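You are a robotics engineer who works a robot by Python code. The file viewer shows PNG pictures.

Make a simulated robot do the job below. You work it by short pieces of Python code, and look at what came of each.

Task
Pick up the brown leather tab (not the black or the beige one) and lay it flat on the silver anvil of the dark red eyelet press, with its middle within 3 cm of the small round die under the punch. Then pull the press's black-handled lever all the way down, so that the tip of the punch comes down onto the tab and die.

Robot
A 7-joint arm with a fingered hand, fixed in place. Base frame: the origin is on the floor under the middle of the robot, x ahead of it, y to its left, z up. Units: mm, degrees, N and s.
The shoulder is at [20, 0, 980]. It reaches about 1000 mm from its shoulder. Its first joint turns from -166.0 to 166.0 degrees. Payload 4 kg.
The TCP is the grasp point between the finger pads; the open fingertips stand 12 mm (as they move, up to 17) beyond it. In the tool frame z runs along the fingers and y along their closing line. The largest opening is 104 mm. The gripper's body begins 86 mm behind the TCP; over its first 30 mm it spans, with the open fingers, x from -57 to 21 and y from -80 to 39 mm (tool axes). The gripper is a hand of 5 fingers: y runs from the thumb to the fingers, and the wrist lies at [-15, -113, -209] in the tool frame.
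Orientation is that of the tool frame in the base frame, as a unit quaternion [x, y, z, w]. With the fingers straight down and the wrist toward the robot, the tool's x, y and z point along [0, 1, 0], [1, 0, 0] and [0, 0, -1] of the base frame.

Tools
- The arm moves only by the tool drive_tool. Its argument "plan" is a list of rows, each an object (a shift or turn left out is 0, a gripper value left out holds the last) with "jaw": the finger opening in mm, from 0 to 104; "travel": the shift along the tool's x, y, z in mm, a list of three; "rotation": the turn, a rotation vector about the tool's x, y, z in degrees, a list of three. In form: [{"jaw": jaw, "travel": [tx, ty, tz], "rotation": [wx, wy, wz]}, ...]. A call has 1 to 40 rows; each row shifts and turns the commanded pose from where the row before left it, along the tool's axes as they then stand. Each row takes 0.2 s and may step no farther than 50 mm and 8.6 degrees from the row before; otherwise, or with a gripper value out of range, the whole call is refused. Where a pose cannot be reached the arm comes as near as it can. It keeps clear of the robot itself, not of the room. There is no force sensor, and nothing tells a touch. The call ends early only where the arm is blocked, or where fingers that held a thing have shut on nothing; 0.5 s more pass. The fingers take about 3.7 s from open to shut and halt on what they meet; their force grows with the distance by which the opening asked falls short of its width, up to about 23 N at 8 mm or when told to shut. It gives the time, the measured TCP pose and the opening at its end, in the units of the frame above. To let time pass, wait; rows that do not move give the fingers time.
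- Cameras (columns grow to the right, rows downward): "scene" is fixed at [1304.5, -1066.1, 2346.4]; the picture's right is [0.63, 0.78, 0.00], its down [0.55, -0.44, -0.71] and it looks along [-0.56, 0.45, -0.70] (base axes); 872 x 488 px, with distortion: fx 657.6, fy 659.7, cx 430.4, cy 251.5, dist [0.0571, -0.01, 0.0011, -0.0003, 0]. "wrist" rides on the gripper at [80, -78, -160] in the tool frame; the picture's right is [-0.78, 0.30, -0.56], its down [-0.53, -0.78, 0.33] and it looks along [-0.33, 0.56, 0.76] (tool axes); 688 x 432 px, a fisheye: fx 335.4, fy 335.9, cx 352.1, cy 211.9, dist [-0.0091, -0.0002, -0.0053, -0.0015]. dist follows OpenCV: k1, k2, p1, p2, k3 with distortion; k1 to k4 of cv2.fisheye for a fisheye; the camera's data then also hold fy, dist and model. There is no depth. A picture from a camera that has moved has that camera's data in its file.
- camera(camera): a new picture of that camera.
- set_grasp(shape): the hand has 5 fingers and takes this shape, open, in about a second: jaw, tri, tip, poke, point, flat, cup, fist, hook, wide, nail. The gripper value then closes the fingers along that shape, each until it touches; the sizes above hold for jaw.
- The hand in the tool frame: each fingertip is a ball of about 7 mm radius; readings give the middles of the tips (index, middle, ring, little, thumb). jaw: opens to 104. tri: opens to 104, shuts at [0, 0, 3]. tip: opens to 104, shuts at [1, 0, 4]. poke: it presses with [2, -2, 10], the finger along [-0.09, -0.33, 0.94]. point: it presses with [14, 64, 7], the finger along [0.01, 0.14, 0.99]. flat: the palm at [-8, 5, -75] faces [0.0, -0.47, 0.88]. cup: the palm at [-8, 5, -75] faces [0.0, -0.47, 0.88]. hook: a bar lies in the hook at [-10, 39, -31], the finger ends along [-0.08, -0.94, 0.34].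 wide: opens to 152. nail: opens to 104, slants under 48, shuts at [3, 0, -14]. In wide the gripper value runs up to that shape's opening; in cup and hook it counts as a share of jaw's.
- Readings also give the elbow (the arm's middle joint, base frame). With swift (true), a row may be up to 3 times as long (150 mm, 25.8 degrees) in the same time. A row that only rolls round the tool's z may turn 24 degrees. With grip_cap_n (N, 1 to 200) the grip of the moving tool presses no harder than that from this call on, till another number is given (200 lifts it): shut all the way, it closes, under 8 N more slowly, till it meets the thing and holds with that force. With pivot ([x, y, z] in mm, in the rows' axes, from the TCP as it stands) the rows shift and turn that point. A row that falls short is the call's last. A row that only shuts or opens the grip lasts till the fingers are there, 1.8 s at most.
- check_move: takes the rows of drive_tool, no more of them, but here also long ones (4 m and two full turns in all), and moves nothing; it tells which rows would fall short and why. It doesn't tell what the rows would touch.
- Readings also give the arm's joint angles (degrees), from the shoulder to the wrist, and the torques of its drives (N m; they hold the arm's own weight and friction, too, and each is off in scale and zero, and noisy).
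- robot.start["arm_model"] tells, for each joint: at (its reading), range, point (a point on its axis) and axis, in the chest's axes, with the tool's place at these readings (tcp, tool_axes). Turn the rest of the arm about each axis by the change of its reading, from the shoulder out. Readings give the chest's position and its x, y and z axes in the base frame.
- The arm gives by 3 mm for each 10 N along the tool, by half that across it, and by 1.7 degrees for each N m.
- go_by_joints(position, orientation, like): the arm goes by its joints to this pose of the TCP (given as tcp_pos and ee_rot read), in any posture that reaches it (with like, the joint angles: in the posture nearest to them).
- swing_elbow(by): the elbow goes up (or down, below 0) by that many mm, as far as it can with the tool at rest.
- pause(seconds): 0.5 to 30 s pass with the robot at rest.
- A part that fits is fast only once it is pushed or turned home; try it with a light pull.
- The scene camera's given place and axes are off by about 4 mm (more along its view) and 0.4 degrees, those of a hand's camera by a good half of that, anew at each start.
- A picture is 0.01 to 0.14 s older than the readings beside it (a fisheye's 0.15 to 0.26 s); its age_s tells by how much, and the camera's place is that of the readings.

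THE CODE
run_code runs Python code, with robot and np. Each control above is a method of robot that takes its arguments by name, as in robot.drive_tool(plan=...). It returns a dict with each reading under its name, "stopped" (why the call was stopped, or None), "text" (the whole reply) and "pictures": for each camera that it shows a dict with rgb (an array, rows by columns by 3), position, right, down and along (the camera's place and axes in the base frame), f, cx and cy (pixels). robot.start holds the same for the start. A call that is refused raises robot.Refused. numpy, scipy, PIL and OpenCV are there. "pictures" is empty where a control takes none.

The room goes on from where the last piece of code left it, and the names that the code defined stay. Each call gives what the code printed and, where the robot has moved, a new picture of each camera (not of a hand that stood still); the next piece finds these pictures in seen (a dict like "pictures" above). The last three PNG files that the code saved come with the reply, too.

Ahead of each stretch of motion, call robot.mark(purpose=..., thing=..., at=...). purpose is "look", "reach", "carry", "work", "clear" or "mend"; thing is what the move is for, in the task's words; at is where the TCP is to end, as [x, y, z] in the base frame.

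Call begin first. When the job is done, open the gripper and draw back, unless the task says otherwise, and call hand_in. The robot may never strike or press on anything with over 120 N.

Request:
begin()

```text
The code runs in /workdir/runs/start0.
clock: 0.0
tcp_pos: [117.6, -332.8, 1370.9]
ee_rot: [0.707, 0.707, 0.0, 0.0]
finger_gap: 103.7
shape: jaw
fingertips: [[6.9, 58.4, 3.0], [-11.0, 58.7, 4.0], [-27.5, 59.1, -0.5], [-42.9, 57.0, -19.2], [-0.3, -58.6, 1.9]]
joint angles: [-35.9, -26.4, -75.2, 48.0, -0.7, 110.8, -44.6]
joint torques: [0.62, 11.25, 4.82, -7.68, 0.53, -0.6, 0.02]
elbow: [-117.4, -98.7, 1320.5]
chest position: [-0.5, 0.2, 980.3]
chest axes: [[1.0, 0.0, 0.0], [0.0, 1.0, 0.0], [0.0, 0.0, 1.0]]
at 0 s; pictures: scene, wrist
```

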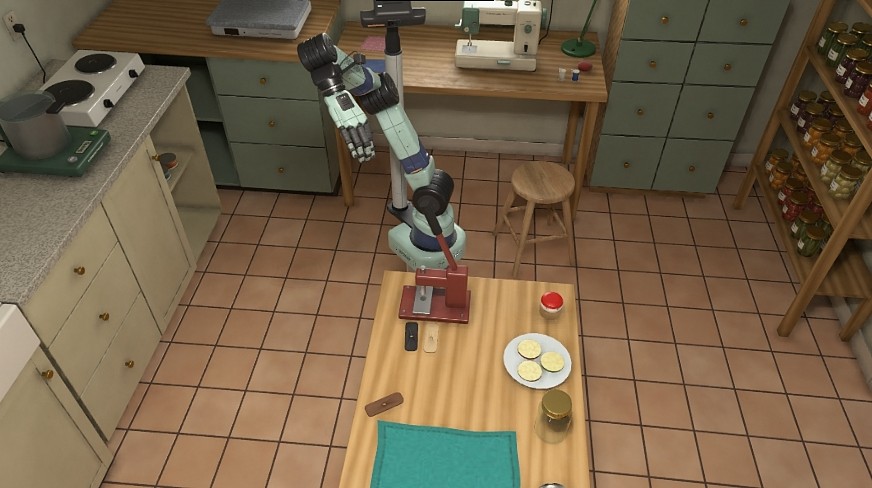

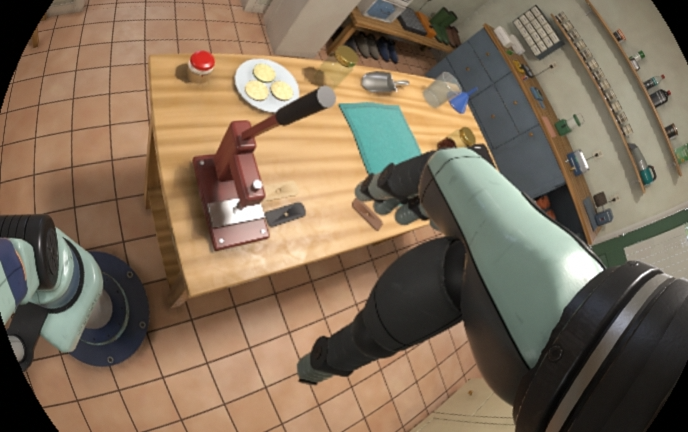

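```python
import cv2, json
from PIL import Image
s=robot.start
print(s.keys())
for k,v in s['pictures'].items():
    print(k,{a:(b if a!='rgb' else b.shape) for a,b in v.items()})
print(s['arm_model'])
def crop(p,box,sc,name):
    im=Image.fromarray(p['rgb']).crop(box); im=im.resize((im.width*sc,im.height*sc),Image.BICUBIC); im.save(name)
crop(s['pictures']['scene'],(350,170,520,430),5,'a.png')
crop(s['pictures']['wrist'],(170,70,410,270),5,'b.png')
```

```text
dict_keys(['stopped', 'text', 'clock', 'tcp_pos', 'ee_rot', 'finger_gap', 'shape', 'fingertips', 'joint angles', 'joint torques', 'elbow', 'chest position', 'chest axes', 'pictures', 'arm_model'])
scene {'position': array([ 1304.5, -1066.1,  2346.4]), 'right': array([0.6252, 0.7805, 0.    ]), 'down': array([ 0.5465, -0.4378, -0.7139]), 'along': array([-0.5572,  0.4463, -0.7002]), 'f': 657.6, 'cx': 430.4, 'cy': 251.5, 'fy': 659.7, 'dist': array([ 0.0571, -0.01  ,  0.0011, -0.0003,  0.    ]), 'model': 'radial', 'age_s': 0.085, 'rgb': (488, 872, 3)}
wrist {'position': array([  40. , -253.6, 1531.2]), 'right': array([ 0.2954, -0.7759,  0.5574]), 'down': array([-0.7773, -0.5344, -0.3321]), 'along': array([ 0.5555, -0.335 , -0.7609]), 'f': 335.4, 'cx': 352.1, 'cy': 211.9, 'fy': 335.9, 'dist': array([-0.0091, -0.0002, -0.0053, -0.0015]), 'model': 'fisheye', 'age_s': 0.235, 'rgb': (432, 688, 3)}
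{'at': [-35.87, -26.39, -75.17, 47.98, -0.68, 110.79, -44.6], 'range': [[-164.0, 164.0], [-84.0, 118.0], [-147.0, 147.0], [2.0, 152.0], [-164.0, 164.0], [-115.0, 115.0], [-172.0, 172.0]], 'point': [[20.0, 0.0, -190.0], [20.0, 0.0, 0.0], [-21.1, -29.7, 102.1], [-116.9, -98.9, 340.4], [-78.2, -178.8, 423.6], [3.9, -348.4, 600.4], [46.0, -348.4, 544.5]], 'axis': [[0.0, 0.0, -1.0], [-0.5859, 0.8104, 0.0], [-0.3601, -0.2604, 0.8958], [0.5518, 0.7148, 0.4296], [0.3178, -0.6565, 0.6842], [0.5608, 0.7119, 0.4226], [0.6019, -0.0001, -0.7986]], 'slides': [False, False, False, False, False, False, False], 'tcp': [117.4, -333.4, 391.2], 'tool_axes': [[0.0002, 1.0, -0.0001], [1.0, -0.0002, 0.0001], [0.0001, -0.0001, -1.0]]}
at 0 s; pictures: a.png, b.png
```

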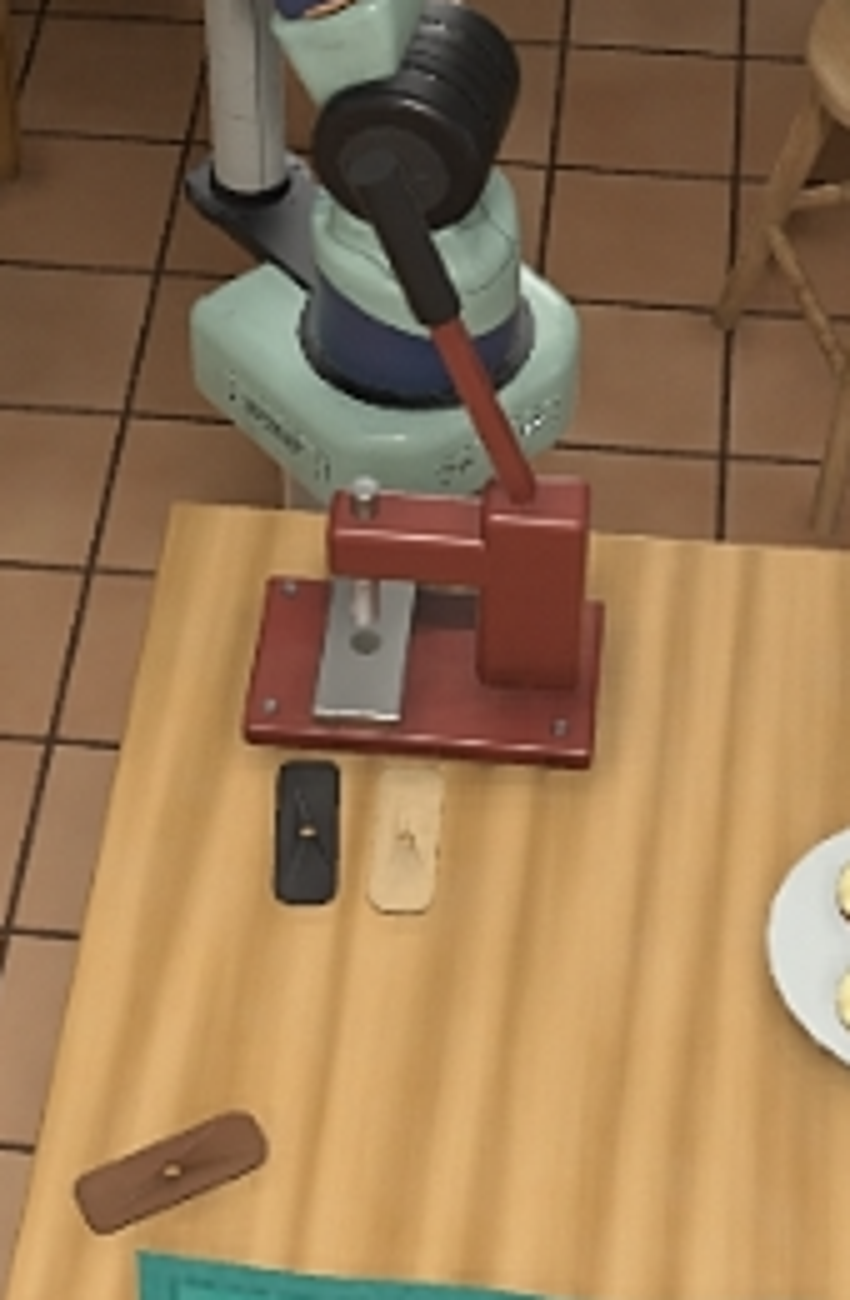

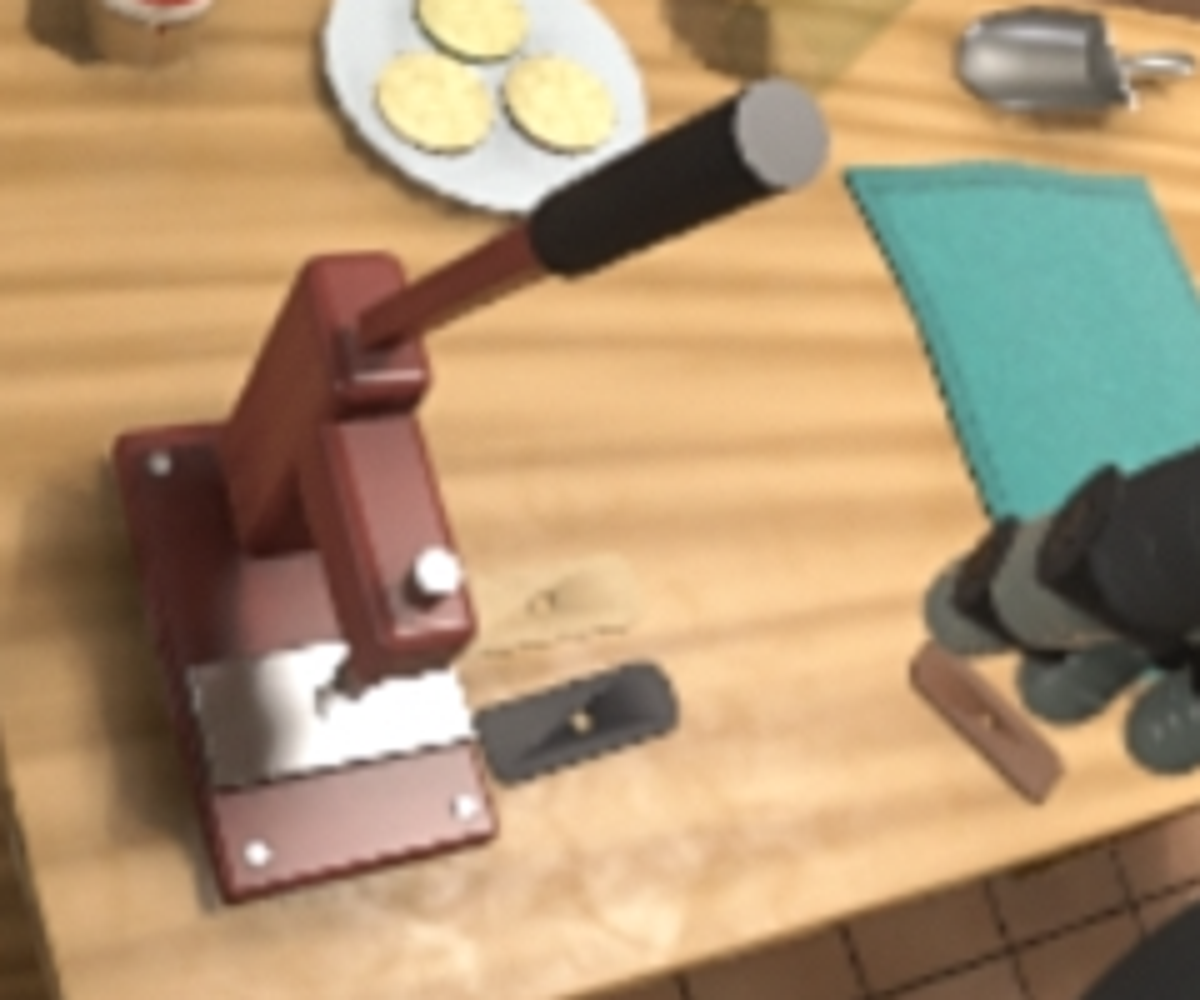

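```python
from scipy.spatial.transform import Rotation as Rot
def K(p): return np.array([[p['f'],0,p['cx']],[0,p['fy'],p['cy']],[0,0,1.]])
def Rm(p):
    R=np.array([p['right'],p['down'],p['along']],float); U,_,V=np.linalg.svd(R); return U@V
def ray(p,uv):
    a=np.array(uv,float).reshape(1,1,2)
    if p['model']=='fisheye': n=cv2.fisheye.undistortPoints(a,K(p),np.array(p['dist'],float))
    else: n=cv2.undistortPoints(a,K(p),np.array(p['dist'],float))
    d=Rm(p).T@np.array([n[0,0,0],n[0,0,1],1]); return np.array(p['position'],float),d/np.linalg.norm(d)
def proj(p,X):
    X=np.atleast_2d(np.array(X,float)); c=(X-p['position'])@Rm(p).T
    if p['model']=='fisheye': u,_=cv2.fisheye.projectPoints(c.reshape(-1,1,3),np.zeros(3),np.zeros(3),K(p),np.array(p['dist'],float))
    else: u,_=cv2.projectPoints(c.reshape(-1,1,3),np.zeros(3),np.zeros(3),K(p),np.array(p['dist'],float))
    return u.reshape(-1,2)
def onz(p,uv,z):
    o,d=ray(p,uv); return o+d*(z-o[2])/d[2]
def tri(obs):
    A=np.zeros((3,3));b=np.zeros(3);rs=[]
    for p,uv in obs:
        o,d=ray(p,uv);M=np.eye(3)-np.outer(d,d);A+=M;b+=M@o;rs.append((o,M))
    X=np.linalg.solve(A,b); return X,[round(float(np.linalg.norm(M@(X-o))),1) for o,M in rs]
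def avg(cam,n=6):
    ps=[robot.camera(camera=cam)['pictures'][cam] for _ in range(n)]
    p=dict(ps[-1]); p['rgb']=np.mean([q['rgb'] for q in ps],0).round().astype(np.uint8); return p
S0=avg('scene');W0=avg('wrist')
np.set_printoptions(precision=1,suppress=True)
fa=lambda x,y:(350+(x+.5)/5-.5,170+(y+.5)/5-.5)
fb=lambda x,y:(170+(x+.5)/5-.5,70+(y+.5)/5-.5)
pts={'brown':((172,1170),(990,721)),'black':((307,831),(580,720)),'beige':((406,838),(546,602)),
'screwFL':((289,587),(257,853)),'screwFR':((269,706),(464,806)),'punchtop':((365,487),(438,570)),'levertip':((370,160),(783,133)),
'gripbot':((442,310),(555,238)),'leverroot':((523,493),(368,335)),'die':((365,641),(338,700)),'anvil_FRtop':((315,715),(474,735)),'basecorner':((247,735),(497,828))}
for k,(a,b) in pts.items(): print(k,*tri([(S0,fa(*a)),(W0,fb(*b))]))
print(tri([(S0,(384.3,270.6)),(W0,(189,296))]))
print(tri([(S0,(573.5,284)),(W0,(150,56))]))
crop(S0,(385,245,485,365),9,'a.png')
crop(W0,(180,105,310,260),7,'b.png')
```

```text
brown [ 515.4 -576.   906.4] [6.3, 6.3]
black [ 387.3 -390.2  906.4] [7.9, 7.9]
beige [ 426.2 -351.7  908.9] [7.7, 7.7]
screwFL [ 251.1 -297.6  926.4] [8.7, 8.7]
screwFR [ 314.9 -360.5  924.1] [8.6, 8.6]
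punchtop [ 317.7 -293.2 1061.2] [7.9, 7.9]
levertip [ 317.5 -288.1 1291.7] [7.8, 7.8]
gripbot [ 343.2 -262.2 1193.9] [7.5, 7.5]
leverroot [ 376.2 -230.1 1064.6] [8.2, 8.2]
die [ 318.5 -294.5  936.7] [8.4, 8.4]
anvil_FRtop [ 340.9 -348.6  931.5] [7.7, 7.7]
basecorner [ 318.4 -378.5  915.2] [8.9, 8.9]
(array([ 132.5, -296.1,  897.1]), [9.3, 9.3])
(array([532.1, 100.2, 908.7]), [3.5, 3.5])
at 0 s; pictures: a.png, b.png
```

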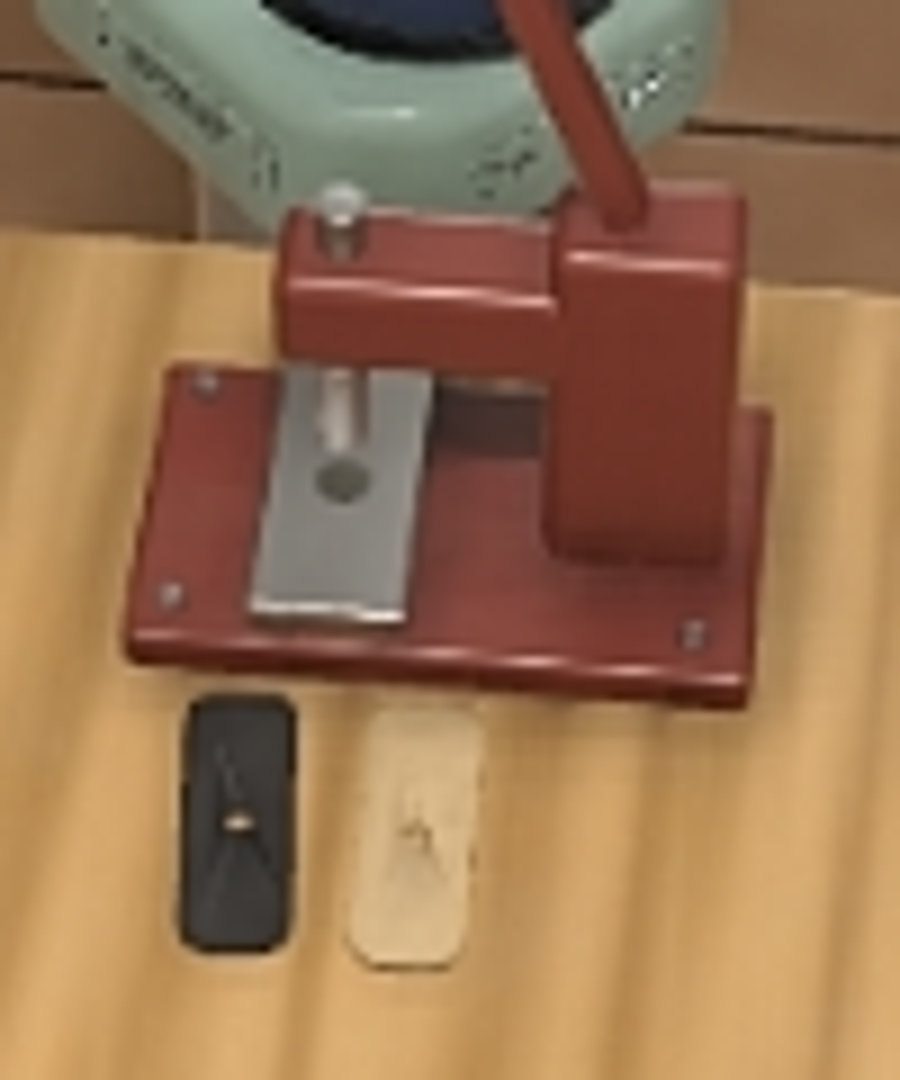

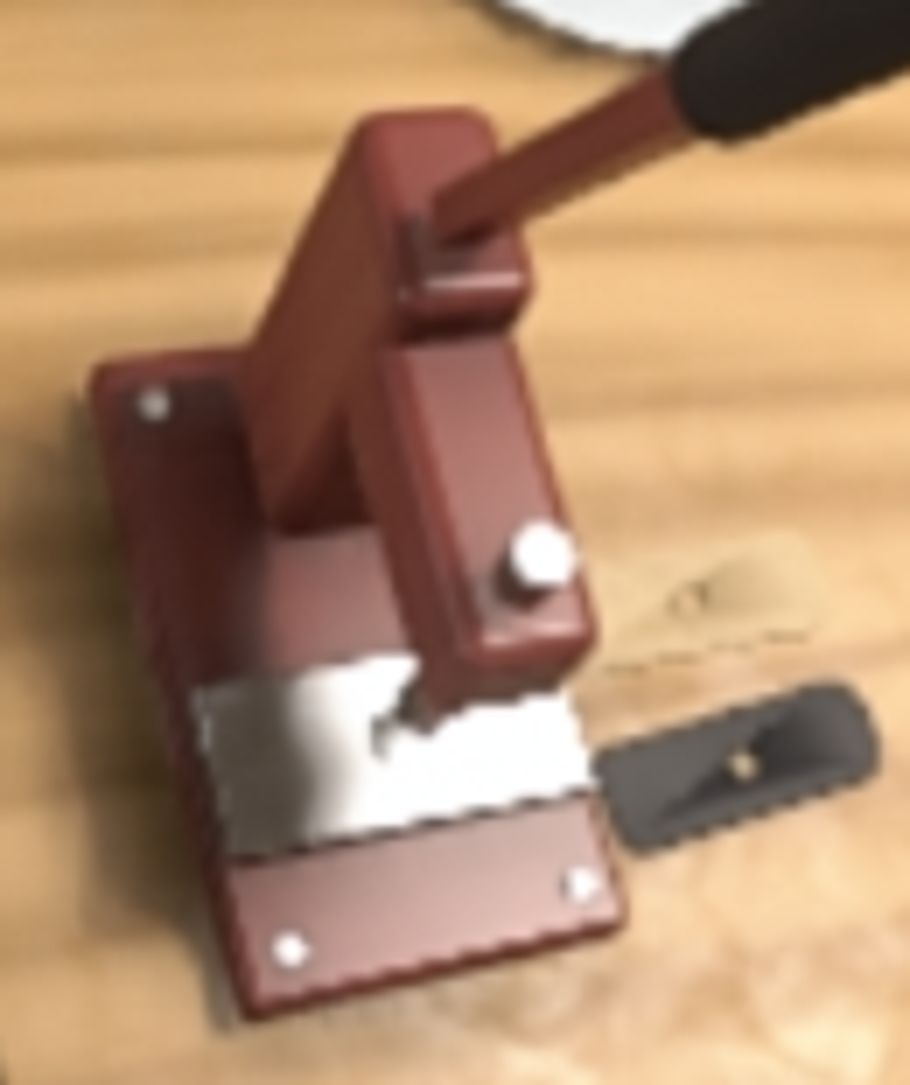

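```python
am=s['arm_model']; CH=np.array([0,0,980.])
def fk(q):
    R=np.eye(3);t=np.zeros(3);P=[]
    for i in range(7):
        a=np.array(am['axis'][i]);a=a/np.linalg.norm(a);p=np.array(am['point'][i])
        P.append(R@p+t+CH)
        Ri=Rot.from_rotvec(a*np.radians(q[i]-am['at'][i])).as_matrix()
        t=R@(p-Ri@p)+t;R=R@Ri
    return R@np.array(am['tcp'])+t+CH,R@np.array(am['tool_axes']).T,np.array(P)
print(fk(s['joint angles']))
def pose(r): return np.array(r['tcp_pos'],float),Rot.from_quat(r['ee_rot']).as_matrix()
def Rdown(yaw): return Rot.from_euler('z',yaw,degrees=True).as_matrix()@np.array([[0,1,0],[1,0,0],[0,0,-1.]]).T
def rows_from(poses,p0,R0,jaws=None):
    out=[]
    for i,(p,R) in enumerate(poses):
        r={'travel':[float(x) for x in R0.T@(p-p0)],'rotation':[float(x) for x in Rot.from_matrix(R0.T@R).as_rotvec(degrees=True)]}
        if jaws is not None and jaws[i] is not None: r['jaw']=float(jaws[i])
        out.append(r);p0,R0=p,R
    return out
def line(p0,R0,p1,R1,step=35,ang=7):
    rv=Rot.from_matrix(R0.T@R1).as_rotvec()
    n=max(1,int(np.ceil(max(np.linalg.norm(np.array(p1)-p0)/step,np.degrees(np.linalg.norm(rv))/ang))))
    return [(p0+(np.array(p1)-p0)*k/n,R0@Rot.from_rotvec(rv*k/n).as_matrix()) for k in range(1,n+1)]
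for uv in [(86,1212),(260,1133),(158,1141),(186,1200)]: print(onz(S0,fa(*uv),906))
p0,R0=pose(s)
r=robot.check_move(plan=rows_from(line(p0,R0,[508,-600,915],Rdown(-15)),p0,R0))
print(r)
```

```text
(array([ 117.4, -333.5, 1371. ]), array([[ 0.,  1., -0.],
       [ 1., -0.,  0.],
       [ 0., -0., -1.]]), array([[  20. ,    0. ,  790. ],
       [  20. ,    0. ,  980. ],
       [ -21.1,  -29.7, 1082.1],
       [-116.9,  -99. , 1320.4],
       [ -78.2, -178.9, 1403.5],
       [   4. , -348.6, 1580.2],
       [  46.1, -348.6, 1524.3]]))
[ 504.3 -628.6  906. ]
[ 522.2 -533.6  906. ]
[ 493.5 -576.8  906. ]
[ 530.1 -585.8  906. ]
{'stopped': None, 'text': 'every row is in reach\nfingertips at the last pose, as now bent (base frame): [[565.0, -610.0, 912.0], [562.0, -627.0, 911.0], [557.0, -643.0, 915.0], [552.0, -657.0, 934.0], [451.0, -585.0, 913.0]]', 'every row is in reach': '', 'fingertips at the last pose, as now bent (base frame)': [[565.0, -610.0, 912.0], [562.0, -627.0, 911.0], [557.0, -643.0, 915.0], [552.0, -657.0, 934.0], [451.0, -585.0, 913.0]], 'pictures': {}}
at 0 s; pictures: scene, wrist
```

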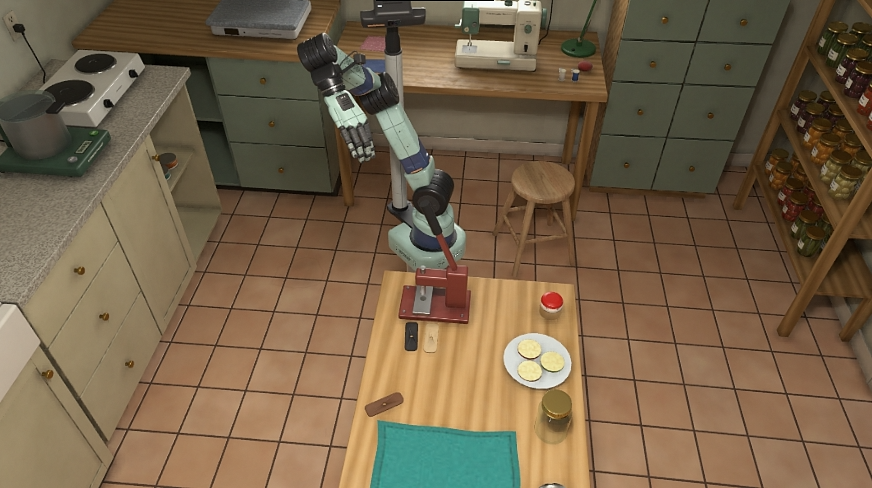

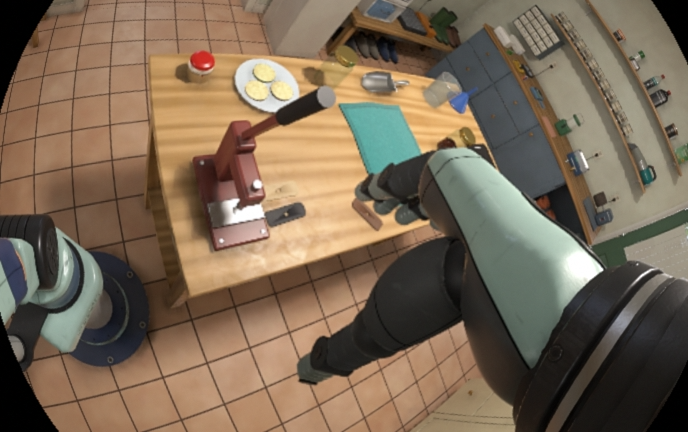

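```python
lim=np.array(am['range'])
def ik(q,p,R):
    q=np.array(q,float)
    for it in range(60):
        t,Rc,_=fk(q); e=np.r_[(p-t)/300,Rot.from_matrix(R@Rc.T).as_rotvec()]
        if np.linalg.norm(e)<1e-4: break
        J=np.zeros((6,7))
        for i in range(7):
            d=q.copy();d[i]+=.01;t2,R2,_=fk(d);J[:,i]=np.r_[(t2-t)/300,Rot.from_matrix(R2@Rc.T).as_rotvec()]/np.radians(.01)
        dq=J.T@np.linalg.solve(J@J.T+1e-4*np.eye(6),e); q=np.clip(q+np.degrees(dq),lim[:,0],lim[:,1])
    return q,np.linalg.norm(e)
def segd(a,b,c,d):
    A=np.linspace(a,b,30);B=np.linspace(c,d,30);return np.linalg.norm(A[:,None]-B[None],axis=2).min()
LV=(np.array([376,-230,1064.]),np.array([317,-288,1292.]))
def sim(q,poses,every=2):
    for i,(p,R) in enumerate(poses):
        q,e=ik(q,p,R);t,Rc,P=fk(q);cam=t+Rc@[80,-78,-160]
        if i%every==0 or i==len(poses)-1: print(p,q,round(e,3),'elb',P[3],'d up/fore/hand/cam',[int(segd(a,b,*LV)) for a,b in [(P[1],P[3]),(P[3],P[5]),(P[5],t),(cam,cam)]])
    return q
q=sim(s['joint angles'],line(p0,R0,[240,-500,1170],Rdown(-5))+line(np.array([240,-500,1170.]),Rdown(-5),[480,-600,1020],Rdown(-11))+line(np.array([480,-600,1020.]),Rdown(-11),[508,-605,915],Rdown(-11)))
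print()
q=sim(q,line(np.array([508,-605,980.]),Rdown(-11),[420,-396,955],Rdown(45))+line(np.array([420,-396,955.]),Rdown(45),[353,-329,945],Rdown(45)))
```

```text
[ 131.2 -351.4 1348.6] [-36.9 -27.4 -76.7  51.8  -1.7 106.5 -45.3] 0.0 elb [-119.6 -104.8 1317.5] d up/fore/hand/cam [432, 391, 204, 341]
[ 158.4 -388.5 1303.9] [-41.5 -29.6 -81.4  57.2  -4.3  98.7 -46.2] 0.0 elb [-120.3 -124.2 1310.6] d up/fore/hand/cam [431, 359, 188, 291]
[ 185.6 -425.7 1259.3] [-47.8 -32.3 -86.9  60.6  -7.4  91.9 -46.4] 0.0 elb [-116.5 -150.5 1301.1] d up/fore/hand/cam [430, 329, 193, 247]
[ 212.8 -462.8 1214.6] [-54.8 -35.8 -92.5  62.  -11.   85.8 -46.2] 0.0 elb [-108.3 -181.7 1288.1] d up/fore/hand/cam [427, 306, 217, 214]
[ 240. -500. 1170.] [-61.8 -40.  -97.9  61.7 -14.9  80.7 -45.9] 0.0 elb [ -95.4 -215.5 1271. ] d up/fore/hand/cam [413, 291, 247, 197]
[ 293.3 -522.2 1136.7] [ -71.2  -43.2 -103.    59.7  -18.5   75.9  -42.7] 0.0 elb [ -64.1 -246.3 1256.9] d up/fore/hand/cam [383, 261, 254, 172]
[ 346.7 -544.4 1103.3] [ -80.6  -47.3 -107.9   55.6  -22.3   72.3  -39.9] 0.0 elb [ -25.8 -275.4 1237.8] d up/fore/hand/cam [347, 238, 264, 173]
[ 400.  -566.7 1070. ] [ -90.   -52.2 -112.3   49.1  -26.    70.   -37.8] 0.0 elb [  19.9 -300.2 1212.9] d up/fore/hand/cam [307, 222, 277, 197]
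[ 453.3 -588.9 1036.7] [ -99.8  -58.2 -116.2   39.2  -29.2   69.5  -36.8] 0.0 elb [  74.7 -318.2 1180.4] d up/fore/hand/cam [265, 210, 299, 233]
[ 487.  -601.2  993.8] [-104.8  -63.2 -118.2   34.3  -31.1   67.3  -37. ] 0.0 elb [ 106.8 -327.8 1151.6] d up/fore/hand/cam [245, 208, 322, 261]
[ 501.  -603.8  941.2] [-105.   -66.5 -119.2   36.9  -32.    62.1  -37.1] 0.0 elb [ 110.4 -336.6 1131.4] d up/fore/hand/cam [250, 219, 338, 276]
[ 508. -605.  915.] [-105.5  -68.4 -119.7   37.4  -32.5   59.8  -37.4] 0.0 elb [ 114.3 -340.6 1119.7] d up/fore/hand/cam [252, 223, 346, 284]

[ 497.  -578.9  976.9] [-104.2  -64.  -116.2   37.7  -30.3   67.3  -42. ] 0.0 elb [ 103.5 -331.2 1146.5] d up/fore/hand/cam [251, 210, 319, 250]
[ 475.  -526.6  970.6] [ -97.3  -62.1 -111.    50.   -27.6   68.7  -51.5] 0.0 elb [  62.6 -333.1 1157.8] d up/fore/hand/cam [286, 219, 294, 211]
[ 453.  -474.4  964.4] [ -92.3  -61.4 -106.3   59.5  -25.8   71.8  -60.7] 0.0 elb [  33.1 -333.3 1162. ] d up/fore/hand/cam [312, 218, 268, 181]
[ 431.  -422.1  958.1] [ -88.5  -61.2 -102.3   67.7  -24.7   75.6  -69. ] 0.0 elb [  11.5 -332.8 1163.3] d up/fore/hand/cam [332, 208, 221, 161]
[ 397.7 -373.7  951.7] [-82.1 -59.5 -98.7  79.1 -23.5  74.7 -72.1] 0.0 elb [ -24.9 -324.2 1173. ] d up/fore/hand/cam [361, 192, 176, 143]
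[ 353. -329.  945.] [-72.3 -56.5 -94.7  92.5 -21.7  69.8 -71.1] 0.0 elb [ -76.2 -302.1 1189.5] d up/fore/hand/cam [398, 171, 144, 142]
at 0 s; pictures: none, as the robot has not moved
```

```python
robot.mark(purpose='reach',thing='brown leather tab',at=[508,-605,915])
r=robot.set_grasp(shape='nail'); print(r['text'])
cur=r
def go(poses,jaws=None,show=True,**kw):
    global cur
    p0,R0=pose(cur)
    cur=robot.drive_tool(plan=rows_from(poses,p0,R0,jaws),**kw)
    if show: print(cur['text'])
    return cur
p0,R0=pose(cur)
P=line(p0,R0,[250,-490,1150],Rdown(-5))
go(P,jaws=list(np.linspace(98,50,len(P))))
W1=avg('wrist');S1=avg('scene');c1=cur
```

```text
clock: 0.9
tcp_pos: [117.5, -332.8, 1370.9]
ee_rot: [0.707, 0.707, 0.0, 0.0]
finger_gap: 103.5
shape: nail
fingertips: [[0.5, 57.6, 3.1], [-8.7, -3.8, -42.5], [-25.5, -8.6, -51.0], [-35.6, -9.6, -55.7], [-0.3, -58.6, 1.9]]
joint angles: [-35.9, -26.4, -75.2, 48.0, -0.7, 110.8, -44.6]
joint torques: [0.79, 11.54, 4.46, -7.79, 0.5, -0.55, 0.01]
elbow: [-117.4, -98.7, 1320.5]
chest position: [-0.5, 0.2, 980.3]
chest axes: [[1.0, 0.0, 0.0], [0.0, 1.0, 0.0], [0.0, 0.0, 1.0]]
clock: 3.4
tcp_pos: [250.5, -490.5, 1148.7]
ee_rot: [0.738, 0.675, 0.001, 0.0]
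finger_gap: 52.2
shape: nail
fingertips: [[0.8, 30.0, -10.7], [-9.0, -4.3, -47.6], [-24.4, -6.6, -56.0], [-35.5, -8.1, -62.6], [0.5, -31.7, -10.6]]
joint angles: [-60.2, -39.6, -97.5, 66.9, -14.3, 76.6, -45.4]
joint torques: [0.95, 18.91, 8.73, -8.9, 0.6, -0.54, -0.11]
elbow: [-98.6, -212.4, 1273.0]
joints allow a turn about the tool's z of: [160.0, -50.0]
chest position: [-0.5, 0.2, 980.3]
chest axes: [[1.0, 0.0, 0.0], [0.0, 1.0, 0.0], [0.0, 0.0, 1.0]]
at 3 s; pictures: scene, wrist
```

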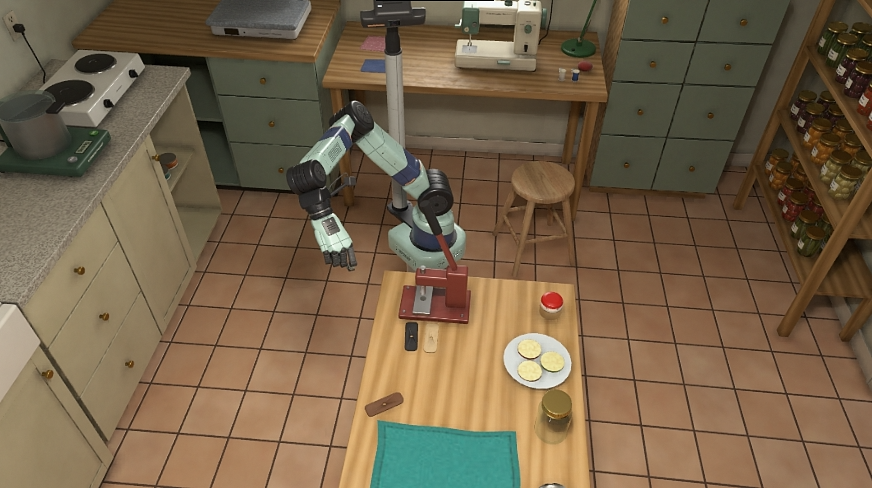

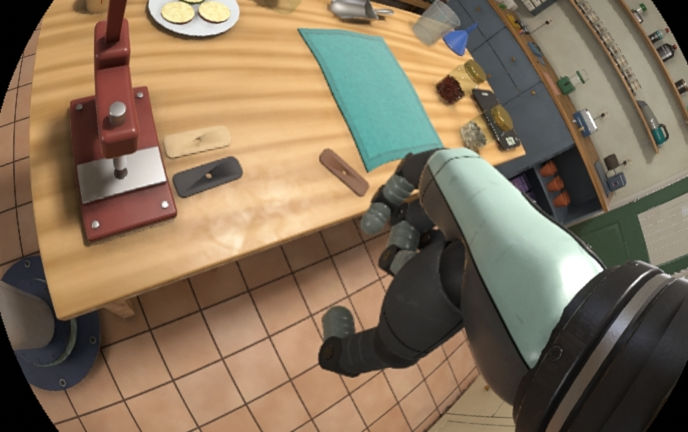

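```python
crop(W1,(55,0,255,255),5,'a.png')
crop(W1,(290,120,440,380),5,'b.png')
crop(S1,(280,150,390,280),8,'c.png')
```

```text
at 3 s; pictures: a.png, b.png, c.png
```

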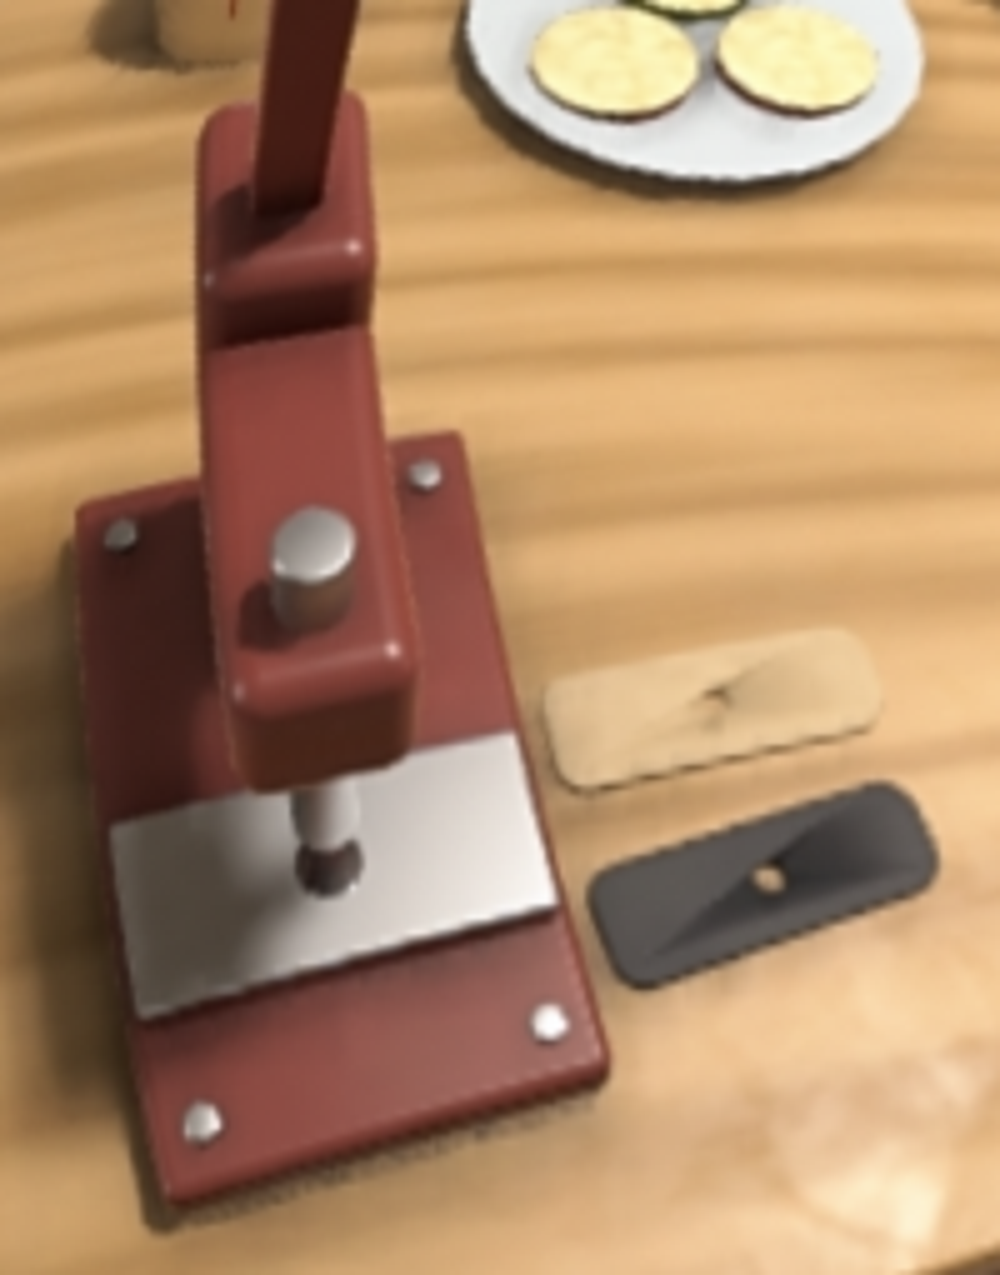

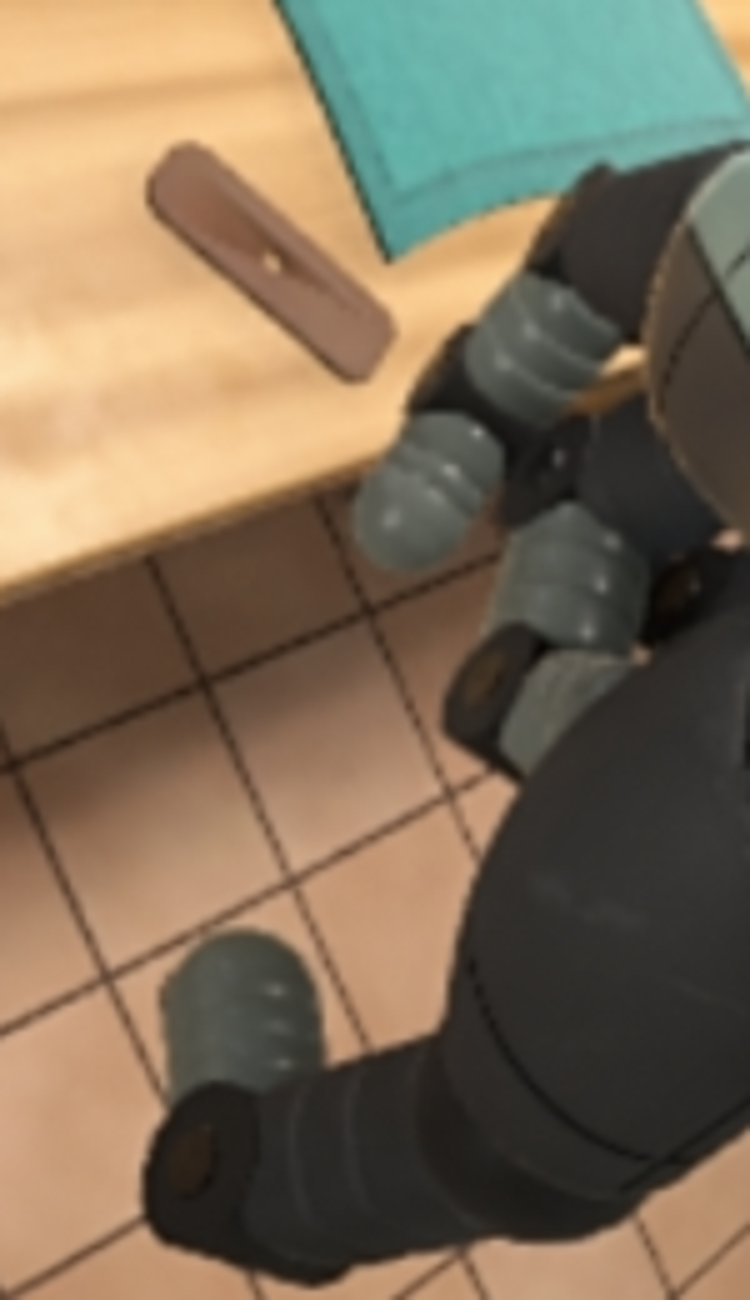

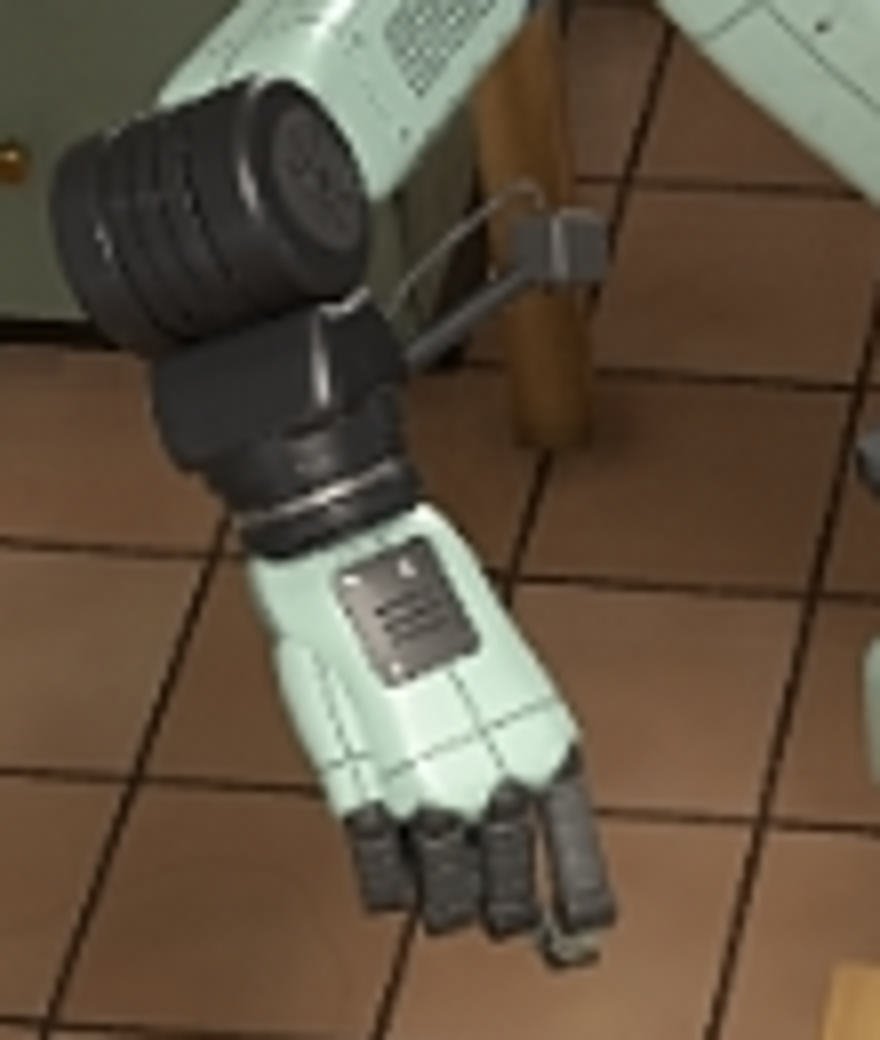

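```python
from scipy.optimize import least_squares
def F(x0,y0,sc): return lambda x,y:(x0+(x+.5)/sc-.5,y0+(y+.5)/sc-.5)
views={'S':S0,'W0':W0,'W1':W1}
obs={}
def add(view,f,**k):
    for n,uv in k.items(): obs.setdefault(n,{})[view]=f(*uv)
add('S',F(385,245,9),black=(237,821),beige=(415,833),sFL=(206,383),sFR=(170,595),sBR=(694,634),ptop=(342,200),die=(342,480),aFR=(251,603),aBR=(405,611))
add('S',fa,brown=(172,1170),ltip=(370,160),cloth=(138,1250))
add('W0',F(180,105,7),black=(742,765),beige=(690,599),sFL=(289,949),sFR=(581,884),sBL=(153,404),ptop=(541,553),aFR=(593,785),aFL=(232,858),aBL=(194,690),aBR=(555,640))
obs['aBR'].pop('W0')
add('W0',fb,brown=(990,721),ltip=(783,133),z1=(435,101),z2=(560,102))
add('W1',F(55,0,5),black=(768,878),sFL=(201,1123),sFR=(549,1022),sBL=(120,535),sBR=(424,475),ptop=(313,544),die=(329,866),aFR=(556,905),aFL=(140,1020),aBL=(111,826),aBR=(513,733),z1=(614,60),z2=(797,57))
add('W1',F(290,120,5),brown=(272,262),cloth=(390,262))
obs.pop('beige')
def corr(p,x):
    q=dict(p);R=Rm(p);R2=Rot.from_rotvec(np.radians(x[3:6])).as_matrix()@R
    q['position']=np.array(p['position'])+R.T@x[:3];q['right'],q['down'],q['along']=R2;return q
def ba(extra=None):
    global xs,xw,PT,CV
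    names=[n for n in obs if len(obs[n])>1];wv=[v for v in views if v!='S']
    X0=np.array([tri([(views[v],uv) for v,uv in obs[n].items()])[0] for n in names])
    def unpack(x):
        cv={'S':corr(views['S'],x[:6])}
        for i,v in enumerate(wv): cv[v]=corr(views[v],x[6:12]+x[12+6*i:18+6*i])
        return cv,dict(zip(names,x[12+6*len(wv):].reshape(-1,3)))
    def res(x):
        cv,pt=unpack(x);r=[x[:6]/[4,4,6,.4,.4,.4],x[6:12]/[2.2,2.2,3,.25,.25,.25],x[12:12+6*len(wv)]/np.tile([.5,.5,.5,.07,.07,.07],len(wv))]
        for n in names:
            for v,uv in obs[n].items(): r.append((proj(cv[v],pt[n])[0]-uv)/.4)
        for g in (['sFL','sFR','sBL','sBR'],['aFL','aFR','aBL','aBR'],['brown','black']):
            z=np.array([pt[n][2] for n in g if n in pt]);r.append((z-z.mean())/.4)
        r.append((pt['ptop'][:2]-pt['die'][:2])/.3)
        if extra: r.append(extra(x,cv,pt))
        return np.concatenate(r)
    o=least_squares(res,np.r_[np.zeros(12+6*len(wv)),X0.ravel()],loss='soft_l1')
    xs,xw=o.x[:6],o.x[6:12];CV,PT=unpack(o.x)
    sd=np.sqrt(np.diag(np.linalg.inv(o.jac.T@o.jac)))[12+6*len(wv):].reshape(-1,3)
    print('scene',xs.round(2).tolist(),'wrist',xw.round(2).tolist(),o.cost)
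    for n,d in zip(names,sd): print(n,PT[n],'sd',d,{v:round(float(np.linalg.norm(proj(CV[v],PT[n])[0]-uv)),1) for v,uv in obs[n].items()})
ba()
p,R=pose(c1)
for i in (0,4): print((proj(CV['W1'],p+R@c1['fingertips'][i])[0]-[290,120]+.5)*5,(proj(W1,p+R@c1['fingertips'][i])[0]-[290,120]+.5)*5)
```

```text
scene [1.07, 0.45, -3.72, 0.12, -0.58, -0.46] wrist [-0.13, 0.77, -0.26, -0.08, 0.13, 0.03] 7.821285556958982
black [ 394.6 -383.3  900. ] sd [3.  2.9 3.7] {'S': 0.3, 'W0': 0.2, 'W1': 0.2}
sFL [ 257.9 -288.9  917.6] sd [3.  2.9 3.7] {'S': 0.2, 'W0': 0.1, 'W1': 0.1}
sFR [ 322.2 -353.1  917.6] sd [3.  2.8 3.7] {'S': 0.1, 'W0': 0.1, 'W1': 0.1}
sBR [ 439.4 -235.8  917.7] sd [3.3 3.2 3.7] {'S': 0.2, 'W1': 0.1}
ptop [ 325.3 -285.4 1053.8] sd [2.9 2.8 3.2] {'S': 0.1, 'W0': 0.1, 'W1': 0.0}
die [ 325.3 -285.4  925.7] sd [3.  2.8 3.9] {'S': 0.2, 'W1': 0.1}
aFR [ 346.5 -340.9  925.8] sd [3.  2.9 3.7] {'S': 0.3, 'W0': 0.3, 'W1': 0.1}
aBR [ 380.8 -306.5  925.8] sd [3.1 3.  3.7] {'S': 0.6, 'W1': 0.2}
brown [ 521.6 -570.3  900.1] sd [3.2 3.  3.7] {'S': 0.1, 'W0': 0.6, 'W1': 0.2}
ltip [ 328.3 -281.5 1286.6] sd [3.1 2.5 2.9] {'S': 0.1, 'W0': 0.1}
cloth [ 548.1 -611.3  902.3] sd [3.2 3.1 3.7] {'S': 0.2, 'W1': 0.1}
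sBL [ 375.3 -171.5  917.6] sd [3.2 3.3 3.7] {'W0': 0.1, 'W1': 0.1}
aFL [ 268.9 -264.1  925.7] sd [3.  3.  3.7] {'W0': 0.7, 'W1': 0.3}
aBL [ 304.5 -229.3  925.7] sd [3.1 3.1 3.7] {'W0': 0.3, 'W1': 0.2}
z1 [ 639.8 -163.3  906. ] sd [5.1 3.7 5.1] {'W0': 0.1, 'W1': 0.1}
z2 [ 692.  -214.3  905.5] sd [5.6 3.6 5.4] {'W0': 0.0, 'W1': 0.0}
[417.3 535.3] [411.3 540.1]
[ 257.  1013.4] [ 251. 1020.]
at 3 s; pictures: none, as the robot has not moved
```

```python
def ortho(p,c,ex,ey,w,h,sc=6,grid=10):
    X,Y=np.meshgrid((np.arange(w*sc)+.5)/sc-w/2,(np.arange(h*sc)+.5)/sc-h/2)
    P=np.array(c,float)+X[...,None]*np.array(ex)+Y[...,None]*np.array(ey)
    uv=proj(p,P.reshape(-1,3)).reshape(h*sc,w*sc,2).astype(np.float32)
    im=cv2.remap(p['rgb'],uv[...,0],uv[...,1],cv2.INTER_CUBIC).copy()
    if grid:
        for gx in range(-(w//2//grid)*grid,w//2+1,grid):
            for gy in range(-(h//2//grid)*grid,h//2+1,grid):
                cv2.circle(im,(int((gx+w/2)*sc),int((gy+h/2)*sc)),2 if (gx==0 or gy==0) else 1,(0,255,255) if (gx==0 or gy==0) else (0,80,255),-1)
    return im
U=np.array([-1,-1,0])/2**.5;V=np.array([1,-1,0])/2**.5;Z=np.array([0,0,1.])
R=Rdown(-11)
Image.fromarray(np.vstack([ortho(CV[v],PT['brown']+[0,0,2],R[:,0],R[:,1],130,60) for v in ('S','W0','W1')])).save('a.png')
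Image.fromarray(np.hstack([ortho(CV[v],PT['die']+[0,0,60],e,-Z,60,160) for v,e in (('S',-U),('W1',V))])).save('b.png')
Image.fromarray(ortho(CV['S'],PT['die']+[0,0,180]-50*U,-U,-Z,200,400,3)).save('c.png')
```

```text
at 3 s; pictures: a.png, b.png, c.png
```

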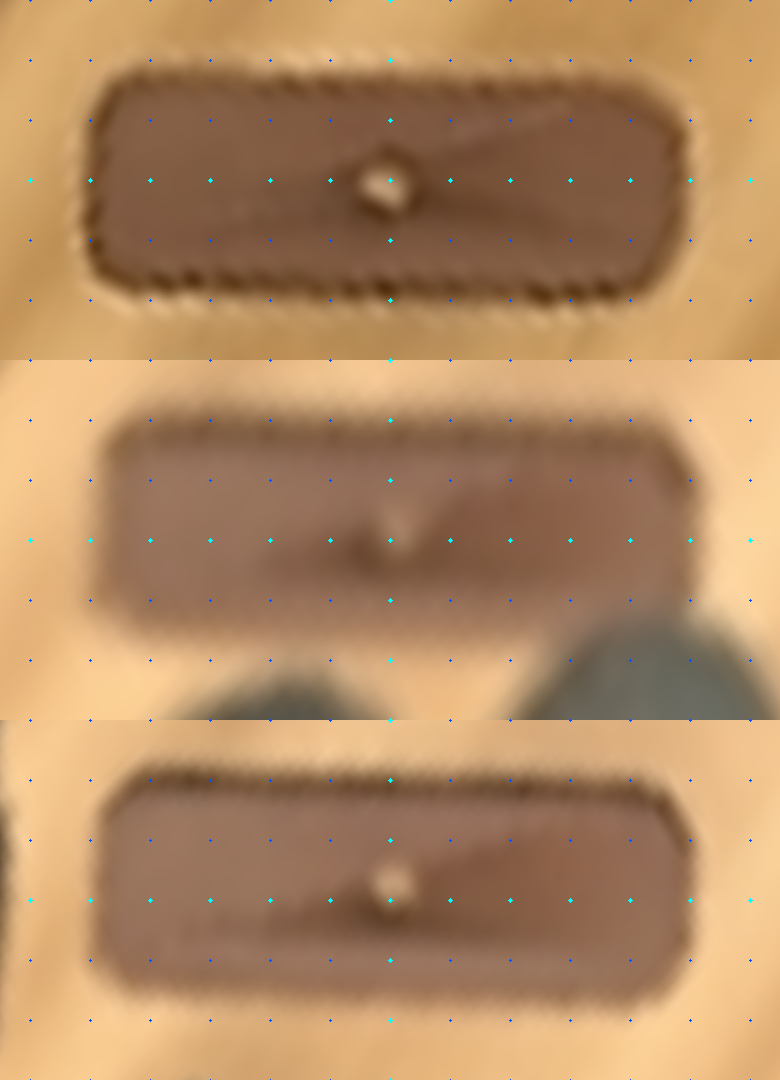

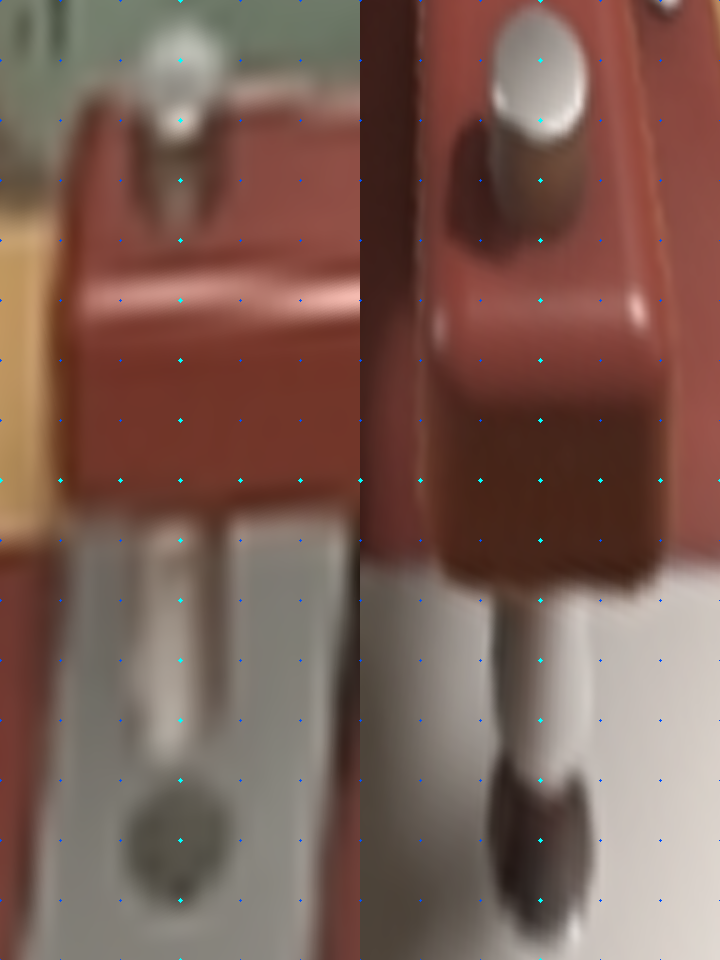

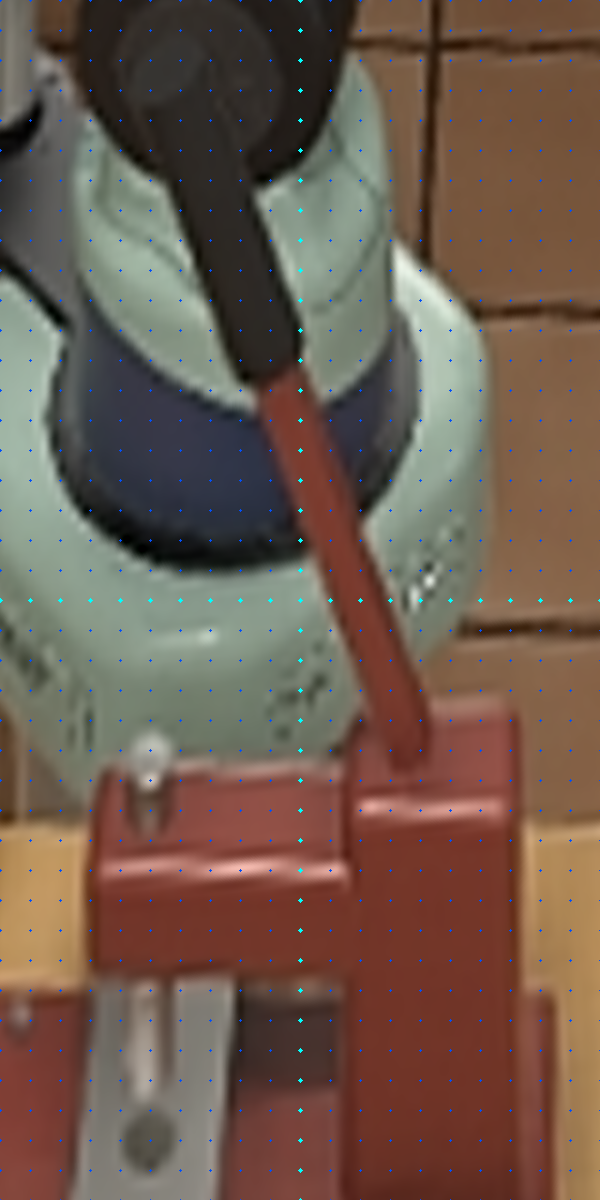

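```python
def Ry(a): return Rot.from_euler('y',a,degrees=True).as_matrix()
def bez(ctrl,R0,R1,step=35,ang=7,ease=True):
    ctrl=np.array(ctrl,float);t=np.linspace(0,1,300);from math import comb
    n=len(ctrl)-1;C=sum(comb(n,i)*(t**i*(1-t)**(n-i))[:,None]*ctrl[i] for i in range(n+1))
    L=np.r_[0,np.cumsum(np.linalg.norm(np.diff(C,axis=0),axis=1))];rv=Rot.from_matrix(R0.T@R1).as_rotvec()
    N=max(1,int(np.ceil(max(L[-1]/step,np.degrees(np.linalg.norm(rv))/ang))))
    w=np.r_[.5,np.ones(N-1),.5] if ease and N>1 else np.ones(N);f=np.cumsum(w)/w.sum()
    return [(np.array([np.interp(k*L[-1],L,C[:,j]) for j in range(3)]),R0@Rot.from_rotvec(rv*k).as_matrix()) for k in f]
yaw=-12.7;Rg=Rdown(yaw)@Ry(9)
g=PT['brown']-31*Rdown(yaw)[:,0]
p0,R0=pose(cur)
P=bez([p0,[470,-585,1060],g+[0,0,38]],R0,Rg)
robot.mark(purpose='reach',thing='brown leather tab',at=[float(x) for x in g])
go(P,jaws=[47]*len(P))
W2=avg('wrist');S2=avg('scene');c2=cur
crop(W2,(220,170,440,380),5,'a.png')
crop(S2,(330,310,440,440),8,'b.png')
```

```text
clock: 6.4
tcp_pos: [511.9, -599.5, 942.1]
ee_rot: [0.779, 0.622, 0.059, -0.048]
finger_gap: 47.8
shape: nail
fingertips: [[1.2, 29.5, -14.0], [-8.9, -4.1, -47.1], [-25.1, -7.8, -54.7], [-35.5, -8.1, -62.6], [0.1, -31.1, -13.8]]
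joint angles: [-109.3, -71.3, -115.8, 25.1, -30.9, 71.0, -35.5]
joint torques: [0.12, 32.48, 5.97, -6.33, 0.55, -0.46, -0.04]
elbow: [137.1, -341.9, 1101.2]
joints allow a turn about the tool's z of: [100.0, -10.0]
chest position: [-0.5, 0.2, 980.3]
chest axes: [[1.0, 0.0, 0.0], [0.0, 1.0, 0.0], [0.0, 0.0, 1.0]]
at 6 s; pictures: scene, wrist, a.png, b.png
```

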